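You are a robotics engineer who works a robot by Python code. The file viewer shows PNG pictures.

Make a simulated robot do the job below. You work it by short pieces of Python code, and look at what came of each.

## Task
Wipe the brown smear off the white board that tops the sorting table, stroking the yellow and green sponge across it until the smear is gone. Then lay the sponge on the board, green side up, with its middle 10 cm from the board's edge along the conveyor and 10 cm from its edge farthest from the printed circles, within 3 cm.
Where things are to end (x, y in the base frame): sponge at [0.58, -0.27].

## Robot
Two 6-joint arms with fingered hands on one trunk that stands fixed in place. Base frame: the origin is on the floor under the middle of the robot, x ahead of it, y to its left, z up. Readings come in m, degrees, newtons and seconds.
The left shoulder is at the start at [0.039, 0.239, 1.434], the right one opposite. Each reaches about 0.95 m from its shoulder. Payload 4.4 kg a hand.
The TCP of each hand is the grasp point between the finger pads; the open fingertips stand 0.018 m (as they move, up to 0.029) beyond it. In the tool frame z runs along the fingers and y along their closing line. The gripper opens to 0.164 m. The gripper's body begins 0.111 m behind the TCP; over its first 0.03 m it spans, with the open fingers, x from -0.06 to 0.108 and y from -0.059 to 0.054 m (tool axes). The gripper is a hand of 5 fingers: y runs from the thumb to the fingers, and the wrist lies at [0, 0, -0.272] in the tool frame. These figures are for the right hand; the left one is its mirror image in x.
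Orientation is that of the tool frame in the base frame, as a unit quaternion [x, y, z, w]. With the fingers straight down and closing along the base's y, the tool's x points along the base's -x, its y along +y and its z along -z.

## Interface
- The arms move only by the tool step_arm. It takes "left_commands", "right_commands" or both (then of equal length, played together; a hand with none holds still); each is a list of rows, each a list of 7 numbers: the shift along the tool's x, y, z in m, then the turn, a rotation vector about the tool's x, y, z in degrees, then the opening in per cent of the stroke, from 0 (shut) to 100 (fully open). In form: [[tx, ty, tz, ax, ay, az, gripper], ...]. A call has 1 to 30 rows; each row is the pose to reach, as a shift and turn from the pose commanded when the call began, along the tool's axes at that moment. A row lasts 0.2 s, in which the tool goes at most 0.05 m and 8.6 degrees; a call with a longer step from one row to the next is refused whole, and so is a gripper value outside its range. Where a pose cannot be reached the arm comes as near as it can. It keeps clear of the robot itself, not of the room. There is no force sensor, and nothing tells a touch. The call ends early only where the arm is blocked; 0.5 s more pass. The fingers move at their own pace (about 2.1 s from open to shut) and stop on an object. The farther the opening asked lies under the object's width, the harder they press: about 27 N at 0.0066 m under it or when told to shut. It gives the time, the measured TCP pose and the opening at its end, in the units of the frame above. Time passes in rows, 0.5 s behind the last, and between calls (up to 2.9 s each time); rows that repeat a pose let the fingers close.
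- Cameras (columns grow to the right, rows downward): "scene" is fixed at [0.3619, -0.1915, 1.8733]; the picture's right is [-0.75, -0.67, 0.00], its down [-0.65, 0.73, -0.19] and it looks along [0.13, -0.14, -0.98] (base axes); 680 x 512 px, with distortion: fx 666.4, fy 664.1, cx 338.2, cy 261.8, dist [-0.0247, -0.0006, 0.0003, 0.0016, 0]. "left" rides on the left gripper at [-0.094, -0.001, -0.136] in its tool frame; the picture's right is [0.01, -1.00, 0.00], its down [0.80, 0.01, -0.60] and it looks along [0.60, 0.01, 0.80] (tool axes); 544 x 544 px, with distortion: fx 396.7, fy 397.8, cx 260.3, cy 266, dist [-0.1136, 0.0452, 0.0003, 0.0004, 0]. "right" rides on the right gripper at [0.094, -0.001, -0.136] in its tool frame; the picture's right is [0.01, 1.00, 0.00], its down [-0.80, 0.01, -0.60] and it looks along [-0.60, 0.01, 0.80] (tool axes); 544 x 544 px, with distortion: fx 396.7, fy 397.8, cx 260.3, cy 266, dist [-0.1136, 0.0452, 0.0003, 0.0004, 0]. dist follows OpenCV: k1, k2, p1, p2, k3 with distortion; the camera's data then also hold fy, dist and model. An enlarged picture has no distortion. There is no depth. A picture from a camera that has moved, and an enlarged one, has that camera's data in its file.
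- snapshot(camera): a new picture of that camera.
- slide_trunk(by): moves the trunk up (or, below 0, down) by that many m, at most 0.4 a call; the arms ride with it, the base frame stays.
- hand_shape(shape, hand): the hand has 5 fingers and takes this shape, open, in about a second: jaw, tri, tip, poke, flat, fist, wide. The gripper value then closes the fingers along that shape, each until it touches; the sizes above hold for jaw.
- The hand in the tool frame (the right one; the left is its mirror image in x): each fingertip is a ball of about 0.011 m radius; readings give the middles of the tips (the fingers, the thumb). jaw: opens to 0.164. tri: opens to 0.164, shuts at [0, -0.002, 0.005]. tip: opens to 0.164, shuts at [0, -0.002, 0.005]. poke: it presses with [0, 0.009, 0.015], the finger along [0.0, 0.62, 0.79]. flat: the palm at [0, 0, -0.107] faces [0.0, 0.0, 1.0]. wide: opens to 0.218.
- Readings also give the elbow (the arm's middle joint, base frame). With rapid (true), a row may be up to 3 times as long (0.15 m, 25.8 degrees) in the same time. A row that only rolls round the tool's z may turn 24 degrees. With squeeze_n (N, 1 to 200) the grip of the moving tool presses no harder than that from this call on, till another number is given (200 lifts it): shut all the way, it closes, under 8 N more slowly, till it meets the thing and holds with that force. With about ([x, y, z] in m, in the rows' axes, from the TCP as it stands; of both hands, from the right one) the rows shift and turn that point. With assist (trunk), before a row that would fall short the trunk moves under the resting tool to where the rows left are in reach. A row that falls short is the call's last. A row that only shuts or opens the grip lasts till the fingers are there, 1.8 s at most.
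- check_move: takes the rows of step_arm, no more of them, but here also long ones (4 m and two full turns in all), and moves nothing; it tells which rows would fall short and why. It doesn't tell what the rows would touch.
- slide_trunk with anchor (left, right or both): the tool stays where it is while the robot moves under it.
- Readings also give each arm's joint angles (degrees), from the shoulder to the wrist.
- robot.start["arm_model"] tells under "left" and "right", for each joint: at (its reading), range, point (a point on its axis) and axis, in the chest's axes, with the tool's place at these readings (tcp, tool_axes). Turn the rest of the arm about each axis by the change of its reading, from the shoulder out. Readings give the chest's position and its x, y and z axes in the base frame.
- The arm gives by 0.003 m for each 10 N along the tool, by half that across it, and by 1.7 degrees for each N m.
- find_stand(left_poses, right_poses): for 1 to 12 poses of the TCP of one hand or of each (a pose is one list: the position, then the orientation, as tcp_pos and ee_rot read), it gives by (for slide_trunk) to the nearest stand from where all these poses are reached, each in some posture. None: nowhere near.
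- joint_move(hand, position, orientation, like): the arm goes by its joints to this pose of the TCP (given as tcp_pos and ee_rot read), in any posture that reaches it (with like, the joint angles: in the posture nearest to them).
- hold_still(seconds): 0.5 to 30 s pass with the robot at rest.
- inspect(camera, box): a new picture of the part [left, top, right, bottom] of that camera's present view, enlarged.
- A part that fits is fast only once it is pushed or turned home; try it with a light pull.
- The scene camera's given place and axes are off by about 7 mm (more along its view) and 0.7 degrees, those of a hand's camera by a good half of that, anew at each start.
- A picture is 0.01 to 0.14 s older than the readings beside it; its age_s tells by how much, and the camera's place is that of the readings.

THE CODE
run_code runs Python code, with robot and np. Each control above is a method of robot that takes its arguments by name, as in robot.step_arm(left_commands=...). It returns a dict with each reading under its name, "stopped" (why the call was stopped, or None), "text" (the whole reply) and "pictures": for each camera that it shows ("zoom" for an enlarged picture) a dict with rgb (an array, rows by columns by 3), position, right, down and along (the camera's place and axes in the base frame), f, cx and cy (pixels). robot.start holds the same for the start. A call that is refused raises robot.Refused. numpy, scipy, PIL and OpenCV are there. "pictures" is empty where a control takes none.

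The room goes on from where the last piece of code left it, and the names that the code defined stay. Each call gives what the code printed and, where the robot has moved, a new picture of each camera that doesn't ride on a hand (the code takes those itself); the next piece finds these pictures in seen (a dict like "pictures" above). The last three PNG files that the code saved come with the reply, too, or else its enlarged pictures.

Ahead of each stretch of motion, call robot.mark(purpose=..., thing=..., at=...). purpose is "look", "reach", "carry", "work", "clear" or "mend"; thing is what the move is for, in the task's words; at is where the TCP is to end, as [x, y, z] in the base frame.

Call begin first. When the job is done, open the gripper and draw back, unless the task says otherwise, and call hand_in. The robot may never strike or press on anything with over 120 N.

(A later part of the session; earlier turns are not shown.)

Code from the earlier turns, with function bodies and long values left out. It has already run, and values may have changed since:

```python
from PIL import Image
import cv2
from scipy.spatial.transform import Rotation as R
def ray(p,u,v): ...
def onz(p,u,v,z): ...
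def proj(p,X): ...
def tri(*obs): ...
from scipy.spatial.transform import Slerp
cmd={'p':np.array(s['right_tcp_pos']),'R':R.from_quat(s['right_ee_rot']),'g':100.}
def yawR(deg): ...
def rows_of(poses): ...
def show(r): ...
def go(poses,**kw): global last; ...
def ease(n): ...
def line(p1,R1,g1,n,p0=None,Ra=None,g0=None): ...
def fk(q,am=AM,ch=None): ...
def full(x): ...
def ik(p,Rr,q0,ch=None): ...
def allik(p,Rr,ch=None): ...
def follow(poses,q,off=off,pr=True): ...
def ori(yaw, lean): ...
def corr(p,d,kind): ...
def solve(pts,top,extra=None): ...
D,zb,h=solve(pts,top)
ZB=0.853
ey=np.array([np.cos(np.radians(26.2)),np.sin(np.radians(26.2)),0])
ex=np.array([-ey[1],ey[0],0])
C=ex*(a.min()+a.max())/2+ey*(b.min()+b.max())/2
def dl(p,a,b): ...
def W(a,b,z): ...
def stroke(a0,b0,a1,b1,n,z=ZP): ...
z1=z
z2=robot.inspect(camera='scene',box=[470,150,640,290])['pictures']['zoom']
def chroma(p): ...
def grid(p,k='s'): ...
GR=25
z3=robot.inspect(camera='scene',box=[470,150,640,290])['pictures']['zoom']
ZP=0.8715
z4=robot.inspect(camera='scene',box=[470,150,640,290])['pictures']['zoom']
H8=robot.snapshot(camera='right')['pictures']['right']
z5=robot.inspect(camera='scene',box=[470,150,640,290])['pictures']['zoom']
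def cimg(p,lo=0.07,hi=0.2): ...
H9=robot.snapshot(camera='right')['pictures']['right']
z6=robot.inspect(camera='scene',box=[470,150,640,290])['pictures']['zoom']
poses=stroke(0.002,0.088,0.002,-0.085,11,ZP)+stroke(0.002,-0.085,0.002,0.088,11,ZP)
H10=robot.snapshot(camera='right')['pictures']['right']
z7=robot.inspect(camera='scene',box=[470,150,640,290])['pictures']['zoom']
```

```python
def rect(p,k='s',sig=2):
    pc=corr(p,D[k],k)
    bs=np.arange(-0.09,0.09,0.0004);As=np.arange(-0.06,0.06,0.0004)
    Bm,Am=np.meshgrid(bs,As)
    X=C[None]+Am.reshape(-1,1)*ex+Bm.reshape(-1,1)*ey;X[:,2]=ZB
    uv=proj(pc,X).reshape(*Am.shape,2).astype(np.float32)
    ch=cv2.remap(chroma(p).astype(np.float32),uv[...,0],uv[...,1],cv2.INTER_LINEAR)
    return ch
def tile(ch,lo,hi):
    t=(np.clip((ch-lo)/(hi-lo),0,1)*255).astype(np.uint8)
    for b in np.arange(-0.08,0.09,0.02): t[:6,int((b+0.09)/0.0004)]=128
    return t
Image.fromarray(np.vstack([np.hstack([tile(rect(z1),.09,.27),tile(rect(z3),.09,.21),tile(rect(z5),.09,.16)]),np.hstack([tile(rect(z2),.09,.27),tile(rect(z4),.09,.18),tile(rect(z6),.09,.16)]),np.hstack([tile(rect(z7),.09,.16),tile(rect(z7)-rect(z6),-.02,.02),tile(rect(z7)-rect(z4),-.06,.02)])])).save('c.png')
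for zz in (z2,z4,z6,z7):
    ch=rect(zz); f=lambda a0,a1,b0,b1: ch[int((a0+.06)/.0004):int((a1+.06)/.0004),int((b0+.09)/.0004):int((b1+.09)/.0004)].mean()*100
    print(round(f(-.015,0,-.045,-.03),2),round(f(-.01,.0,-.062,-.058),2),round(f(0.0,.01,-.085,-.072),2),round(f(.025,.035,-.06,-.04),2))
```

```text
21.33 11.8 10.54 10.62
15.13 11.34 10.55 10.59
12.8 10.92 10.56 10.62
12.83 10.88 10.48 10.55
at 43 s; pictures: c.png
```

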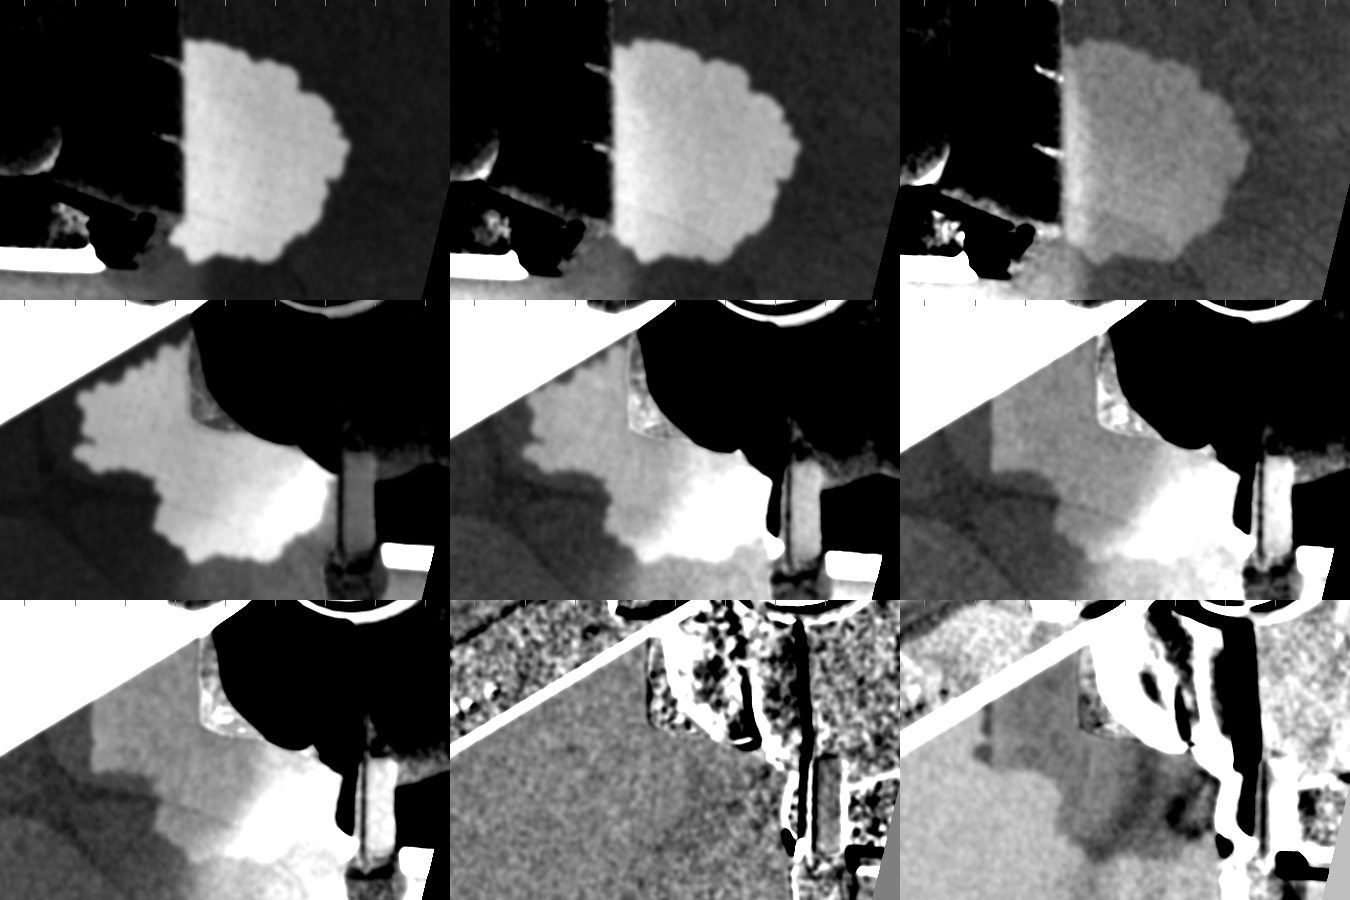

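```python
r=robot.hold_still(seconds=8);print(r['t'])
z8=robot.inspect(camera='scene',box=[470,150,640,290])['pictures']['zoom']
def lev(zz):
    ch=rect(zz); f=lambda a0,a1,b0,b1: ch[int((a0+.06)/.0004):int((a1+.06)/.0004),int((b0+.09)/.0004):int((b1+.09)/.0004)].mean()*100
    print(round(f(-.015,0,-.045,-.03),2),round(f(0.0,.01,-.085,-.072),2),round(f(.025,.035,-.06,-.04),2))
lev(z7);lev(z8)
Image.fromarray(np.hstack([tile(rect(z7),.09,.16),tile(rect(z8),.09,.16)])).save('c.png')
```

```text
51.5
12.83 10.48 10.55
10.95 10.57 10.6
at 51 s; pictures: scene, c.png
```

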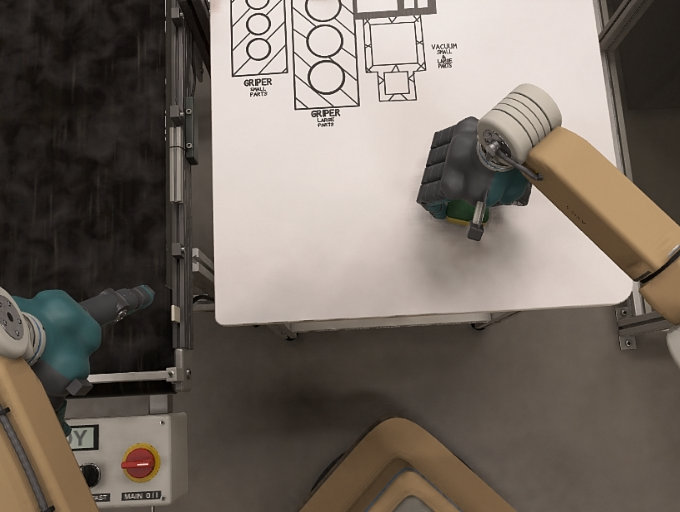

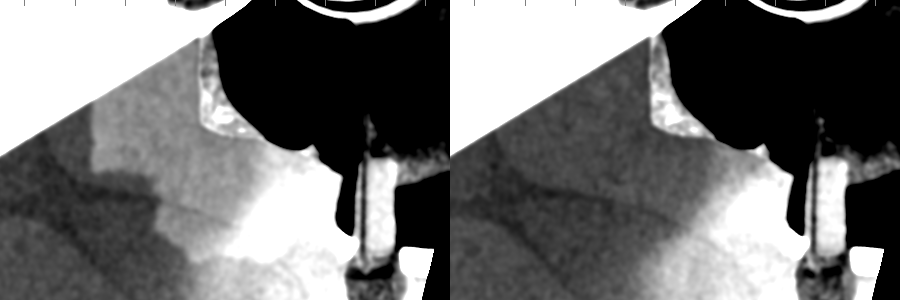

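```python
Hc=corr(H10,D['r'],'r')
cs=np.array([onz(Hc,u,v,0.882) for u,v in [(146,152),(336,133),(316,338),(175,345)]])
Rm=R.from_quat(r['right_ee_rot']);tl=Rm.inv().apply(cs-np.array(r['right_tcp_pos']));print(tl,tl.mean(0))
YF=-45;RF=ori(YF,4.5)
T=np.array([0.580,-0.274,0.8745]); o=RF.apply([tl.mean(0)[0],tl.mean(0)[1],0]); T[:2]-=o[:2]; print(T)
p0=cmd['p'].copy(); sl=Slerp([0,1],R.concatenate([cmd['R'],RF]))
n=14;poses=[]
hs=[0.010,0.024,0.034,0.04,0.042,0.042,0.042,0.042,0.04,0.034,0.025,0.014,0.005,0]
for i in range(n):
    e=0.5-0.5*np.cos(np.pi*np.clip((i+0.7)/(n-1.6),0,1))
    poses.append((p0+(T-p0)*e+[0,0,hs[i]],sl(min(e,1)),GR))
print(np.array([p[0] for p in poses]))
print(robot.check_move(right_commands=rows_of(poses))['text'])
q=follow(poses,np.array(r['right_joint angles']))
back=[(T+[0,0,0.03],RF,58),(T+[-0.02,-0.03,0.07],ori(YF,7),58),(T+[-0.06,-0.09,0.11],ori(YF,9),58)]
follow(back,q)
print(robot.check_move(right_commands=rows_of(poses+back))['text'])
```

```text
[[ 0.0478 -0.0374 -0.0111]
 [ 0.0537  0.0247 -0.0085]
 [-0.0429  0.0274 -0.008 ]
 [-0.0456 -0.0387 -0.0108]] [ 0.0033 -0.006  -0.0096]
[ 0.5865 -0.2721  0.8745]
[[ 0.4266 -0.5426  0.8815]
 [ 0.4327 -0.5323  0.8956]
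 [ 0.4434 -0.5141  0.9058]
 [ 0.4582 -0.4891  0.9121]
 [ 0.476  -0.459   0.9144]
 [ 0.4957 -0.4256  0.9148]
 [ 0.5161 -0.3912  0.9152]
 [ 0.5358 -0.3578  0.9156]
 [ 0.5536 -0.3277  0.9139]
 [ 0.5684 -0.3028  0.9082]
 [ 0.5792 -0.2845  0.8994]
 [ 0.5853 -0.2742  0.8885]
 [ 0.5865 -0.2721  0.8795]
 [ 0.5865 -0.2721  0.8745]]
every row is in reach
right fingertips at the last pose, as now bent (base frame): [[0.579, -0.221, 0.869], [0.6, -0.242, 0.869], [0.62, -0.261, 0.869], [0.64, -0.282, 0.87], [0.56, -0.301, 0.867]]
[ 0.427 -0.543  0.882] [   6.   46.    0.   81. -133.   88.  149.] 0.0 [ 0.09 -0.5   1.18]
[ 0.433 -0.532  0.896] [   7.   46.    0.   83. -133.   90.  150.] 0.0 [ 0.09 -0.5   1.18]
[ 0.443 -0.514  0.906] [   9.   45.    0.   85. -134.   92.  151.] 0.0 [ 0.1  -0.49  1.18]
[ 0.458 -0.489  0.912] [  11.   42.    0.   86. -137.   95.  151.] 0.0 [ 0.11 -0.47  1.17]
[ 0.476 -0.459  0.914] [  14.   38.    0.   86. -141.   97.  150.] 0.0 [ 0.13 -0.45  1.16]
[ 0.496 -0.426  0.915] [  17.   33.    0.   86. -145.   99.  148.] 0.0 [ 0.15 -0.43  1.15]
[ 0.516 -0.391  0.915] [  20.   28.    0.   84. -150.  101.  147.] 0.0 [ 0.17 -0.4   1.14]
[ 0.536 -0.358  0.916] [  23.   24.    0.   82. -154.  101.  145.] 0.0 [ 0.19 -0.37  1.14]
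[ 0.554 -0.328  0.914] [  26.   20.    0.   79. -157.  101.  143.] 0.0 [ 0.21 -0.35  1.14]
[ 0.568 -0.303  0.908] [  28.   17.    0.   75. -160.  100.  142.] 0.0 [ 0.22 -0.33  1.14]
[ 0.579 -0.285  0.899] [  30.   14.    0.   72. -162.   98.  141.] 0.0 [ 0.23 -0.31  1.14]
[ 0.585 -0.274  0.888] [  31.   13.    0.   69. -163.   95.  140.] 0.0 [ 0.24 -0.3   1.15]
[ 0.587 -0.272  0.88 ] [  31.   13.    0.   67. -164.   94.  139.] 0.0 [ 0.24 -0.3   1.15]
[ 0.587 -0.272  0.874] [  31.   13.    0.   66. -164.   93.  139.] 0.0 [ 0.24 -0.3   1.14]
[ 0.587 -0.272  0.905] [  31.   13.    0.   71. -163.   98.  140.] 0.0 [ 0.24 -0.3   1.15]
[ 0.567 -0.302  0.945] [  28.   19.    0.   82. -155.  103.  142.] 0.0 [ 0.22 -0.34  1.14]
[ 0.527 -0.362  0.984] [  21.   31.    0.   93. -141.  106.  145.] 0.0 [ 0.18 -0.42  1.16]
every row is in reach
right fingertips at the last pose, as now bent (base frame): [[0.519, -0.31, 0.981], [0.539, -0.331, 0.982], [0.559, -0.351, 0.982], [0.579, -0.371, 0.982], [0.5, -0.39, 0.974]]
at 51 s; pictures: scene
```

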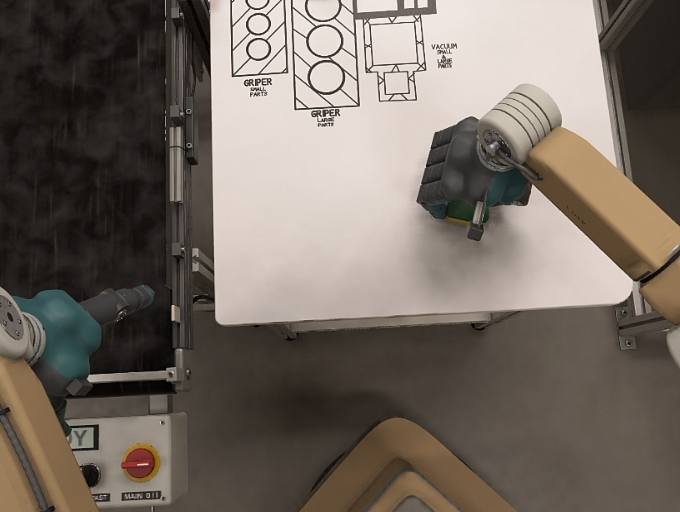

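```python
RF=R.from_euler('x',1.5,degrees=True)*ori(YF,4.0)
T=np.array([0.585,-0.273,0.8745])
sl=Slerp([0,1],R.concatenate([cmd['R'],RF]));poses=[]
for i in range(n):
    e=0.5-0.5*np.cos(np.pi*np.clip((i+0.7)/(n-1.6),0,1))
    poses.append((p0+(T-p0)*e+[0,0,hs[i]],sl(min(e,1)),GR))
print(follow(poses,np.array(r['right_joint angles']),pr=False))
t=robot.check_move(right_commands=rows_of(poses))['text'];print(t)
assert t.startswith('every')
robot.mark(purpose='carry',thing='sponge',at=T.tolist())
r=go(poses)
H11=robot.snapshot(camera='right')['pictures']['right'];Image.fromarray(H11['rgb']).save('h11.png')
z9=robot.inspect(camera='scene',box=[440,130,640,300])['pictures']['zoom']
Image.fromarray(np.hstack([z9['rgb'],np.repeat(cimg(z9,0.08,0.17)[...,None],3,2)])).save('z.png')
```

```text
[  31.0561   13.2122    0.       66.0694 -162.0086   93.1775  139.0703]
every row is in reach
right fingertips at the last pose, as now bent (base frame): [[0.578, -0.222, 0.87], [0.598, -0.242, 0.87], [0.618, -0.262, 0.869], [0.639, -0.283, 0.869], [0.559, -0.302, 0.866]]
stopped None
t 54.5
right_tcp_pos [0.5856, -0.2733, 0.8757]
right_ee_rot [0.384, 0.922, 0.044, 0.012]
right_grip_width 0.0407
right_fingertips [[0.0423, 0.0312, 0.0068], [0.0135, 0.0306, 0.0076], [-0.014, 0.0304, 0.0064], [-0.0423, 0.0314, 0.0065], [0.0, -0.038, 0.0038]]
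right_joint angles [30.1, 13.4, 0.0, 67.6, -162.3, 92.9, 139.2]
right_elbow [0.2305, -0.3097, 1.1427]
chest position [0.01, -0.0027, 1.4226]
err [ 0.0006 -0.0003  0.0012] [-0.1891 -0.3656 -0.2035]
at 55 s; pictures: scene, h11.png, z.png
```

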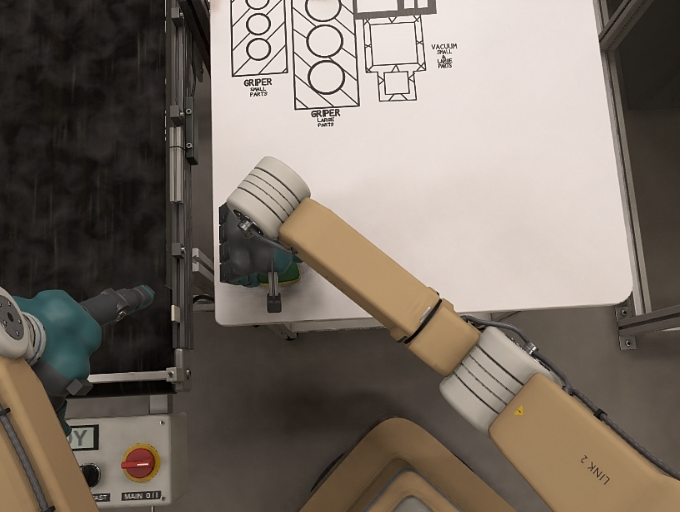

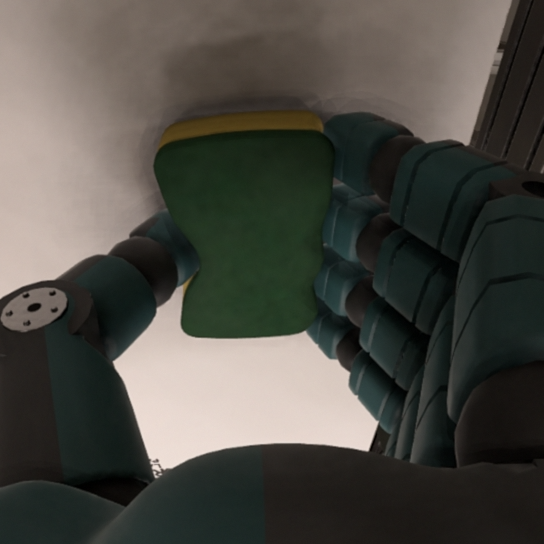

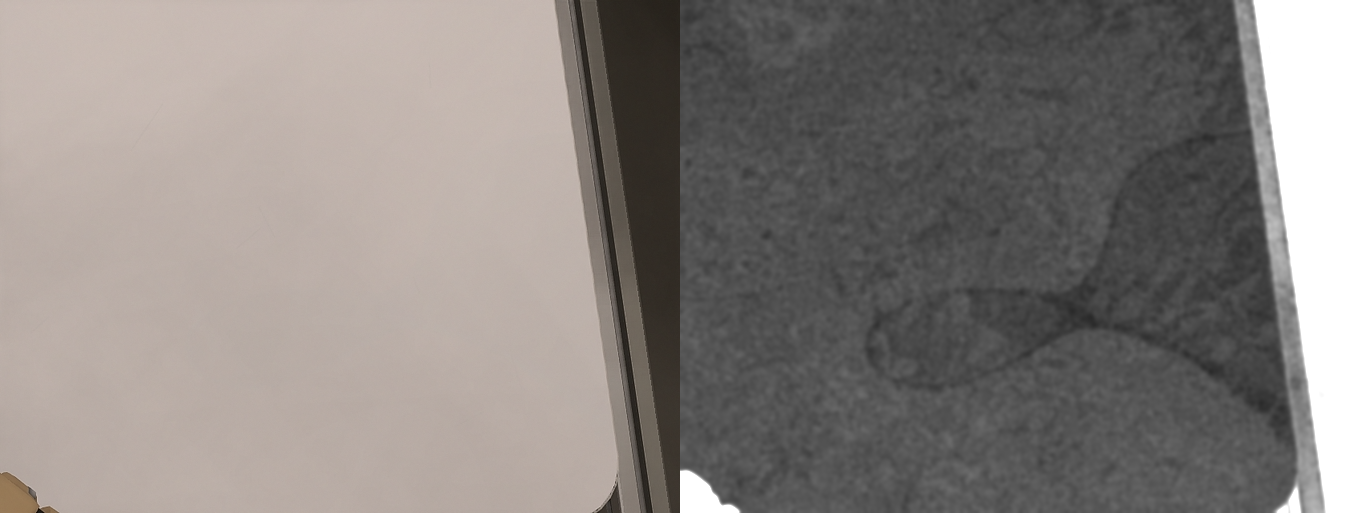

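```python
RB=ori(YF,9)
sl=Slerp([0,1],R.concatenate([RF,RB]))
poses=[(T,RF,58)]
for d,e,g in [((0,0,0.012),0,58),((-0.002,-0.003,0.036),0.1,60),((-0.010,-0.016,0.066),0.3,68),((-0.026,-0.042,0.092),0.5,77),((-0.047,-0.076,0.110),0.7,86),((-0.066,-0.108,0.121),0.85,94),((-0.079,-0.130,0.127),0.95,100),((-0.084,-0.138,0.129),1,100)]:
    poses.append((T+np.array(d),sl(e),g))
t=robot.check_move(right_commands=rows_of(poses))['text'];print(t)
assert t.startswith('every')
robot.mark(purpose='clear',thing='sponge',at=poses[-1][0].tolist())
r=go(poses)
H12=robot.snapshot(camera='right')['pictures']['right'];Image.fromarray(H12['rgb']).save('h12.png')
z10=robot.inspect(camera='scene',box=[190,195,370,335])['pictures']['zoom'];Image.fromarray(z10['rgb']).save('z.png')
```

```text
every row is in reach
right fingertips at the last pose, as now bent (base frame): [[0.493, -0.359, 1.0], [0.514, -0.38, 1.001], [0.533, -0.4, 1.001], [0.554, -0.42, 1.001], [0.475, -0.438, 0.993]]
stopped None
t 57.4
right_tcp_pos [0.5024, -0.4132, 1.0019]
right_ee_rot [0.38, 0.922, 0.072, 0.032]
right_grip_width 0.1623
right_fingertips [[0.0433, 0.0923, 0.0069], [0.0139, 0.0923, 0.0069], [-0.014, 0.0925, 0.007], [-0.0428, 0.0919, 0.0082], [-0.0002, -0.0942, 0.0044]]
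right_joint angles [16.9, 41.6, 0.0, 96.5, -131.4, 102.8, 146.1]
right_elbow [0.1493, -0.4705, 1.1802]
chest position [0.0099, -0.0042, 1.4222]
err [ 0.0014 -0.0022 -0.0016] [-0.1509 -0.1963  0.1829]
at 57 s; pictures: scene, h12.png, z.png
```

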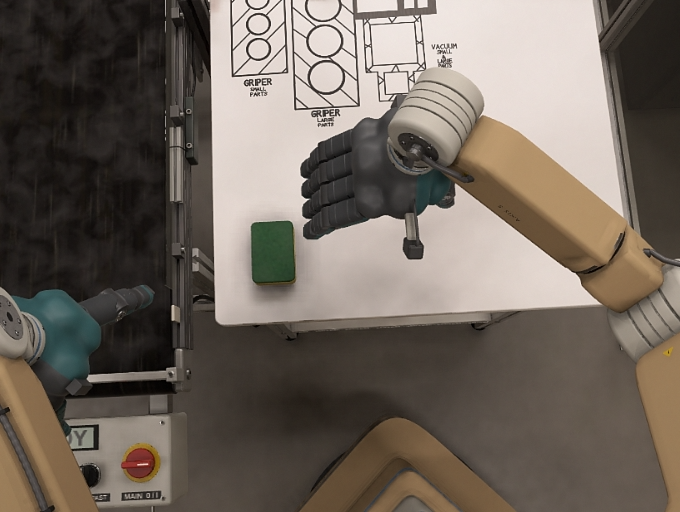

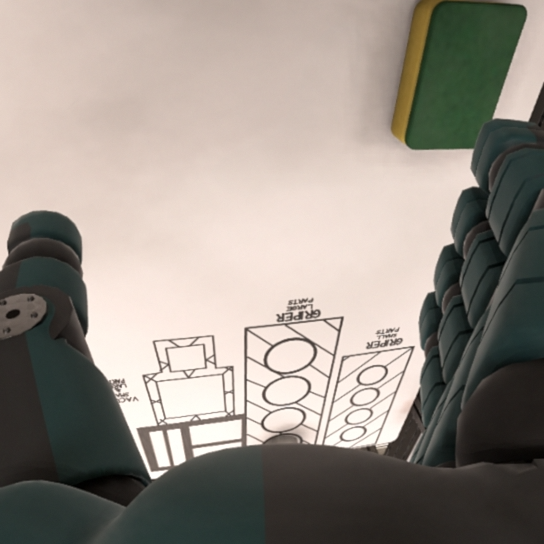

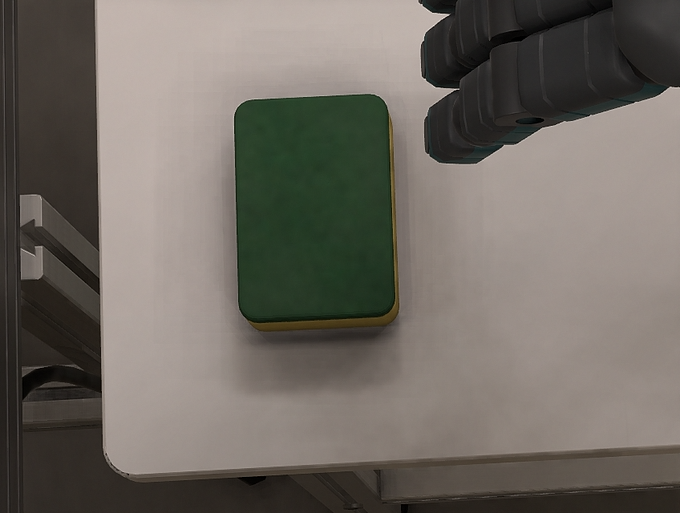

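```python
zc=corr(z10,D['s'],'s')
m=np.mean([onz(zc,u,v,ZB+0.03) for u,v in [(233,100),(388,93),(396,314),(239,321)]],0)
print(m,dl(m,onz(zc,95,5,ZB),onz(zc,104,440,ZB)),dl(m,onz(zc,145,474,ZB),onz(zc,675,446,ZB)))
```

```text
[ 0.5846 -0.2746  0.883 ] 0.09474385477355224 0.10433066019862886
at 57 s; pictures: none, as the robot has not moved
```

Request:
hand_in()

```text
Handed in.
```

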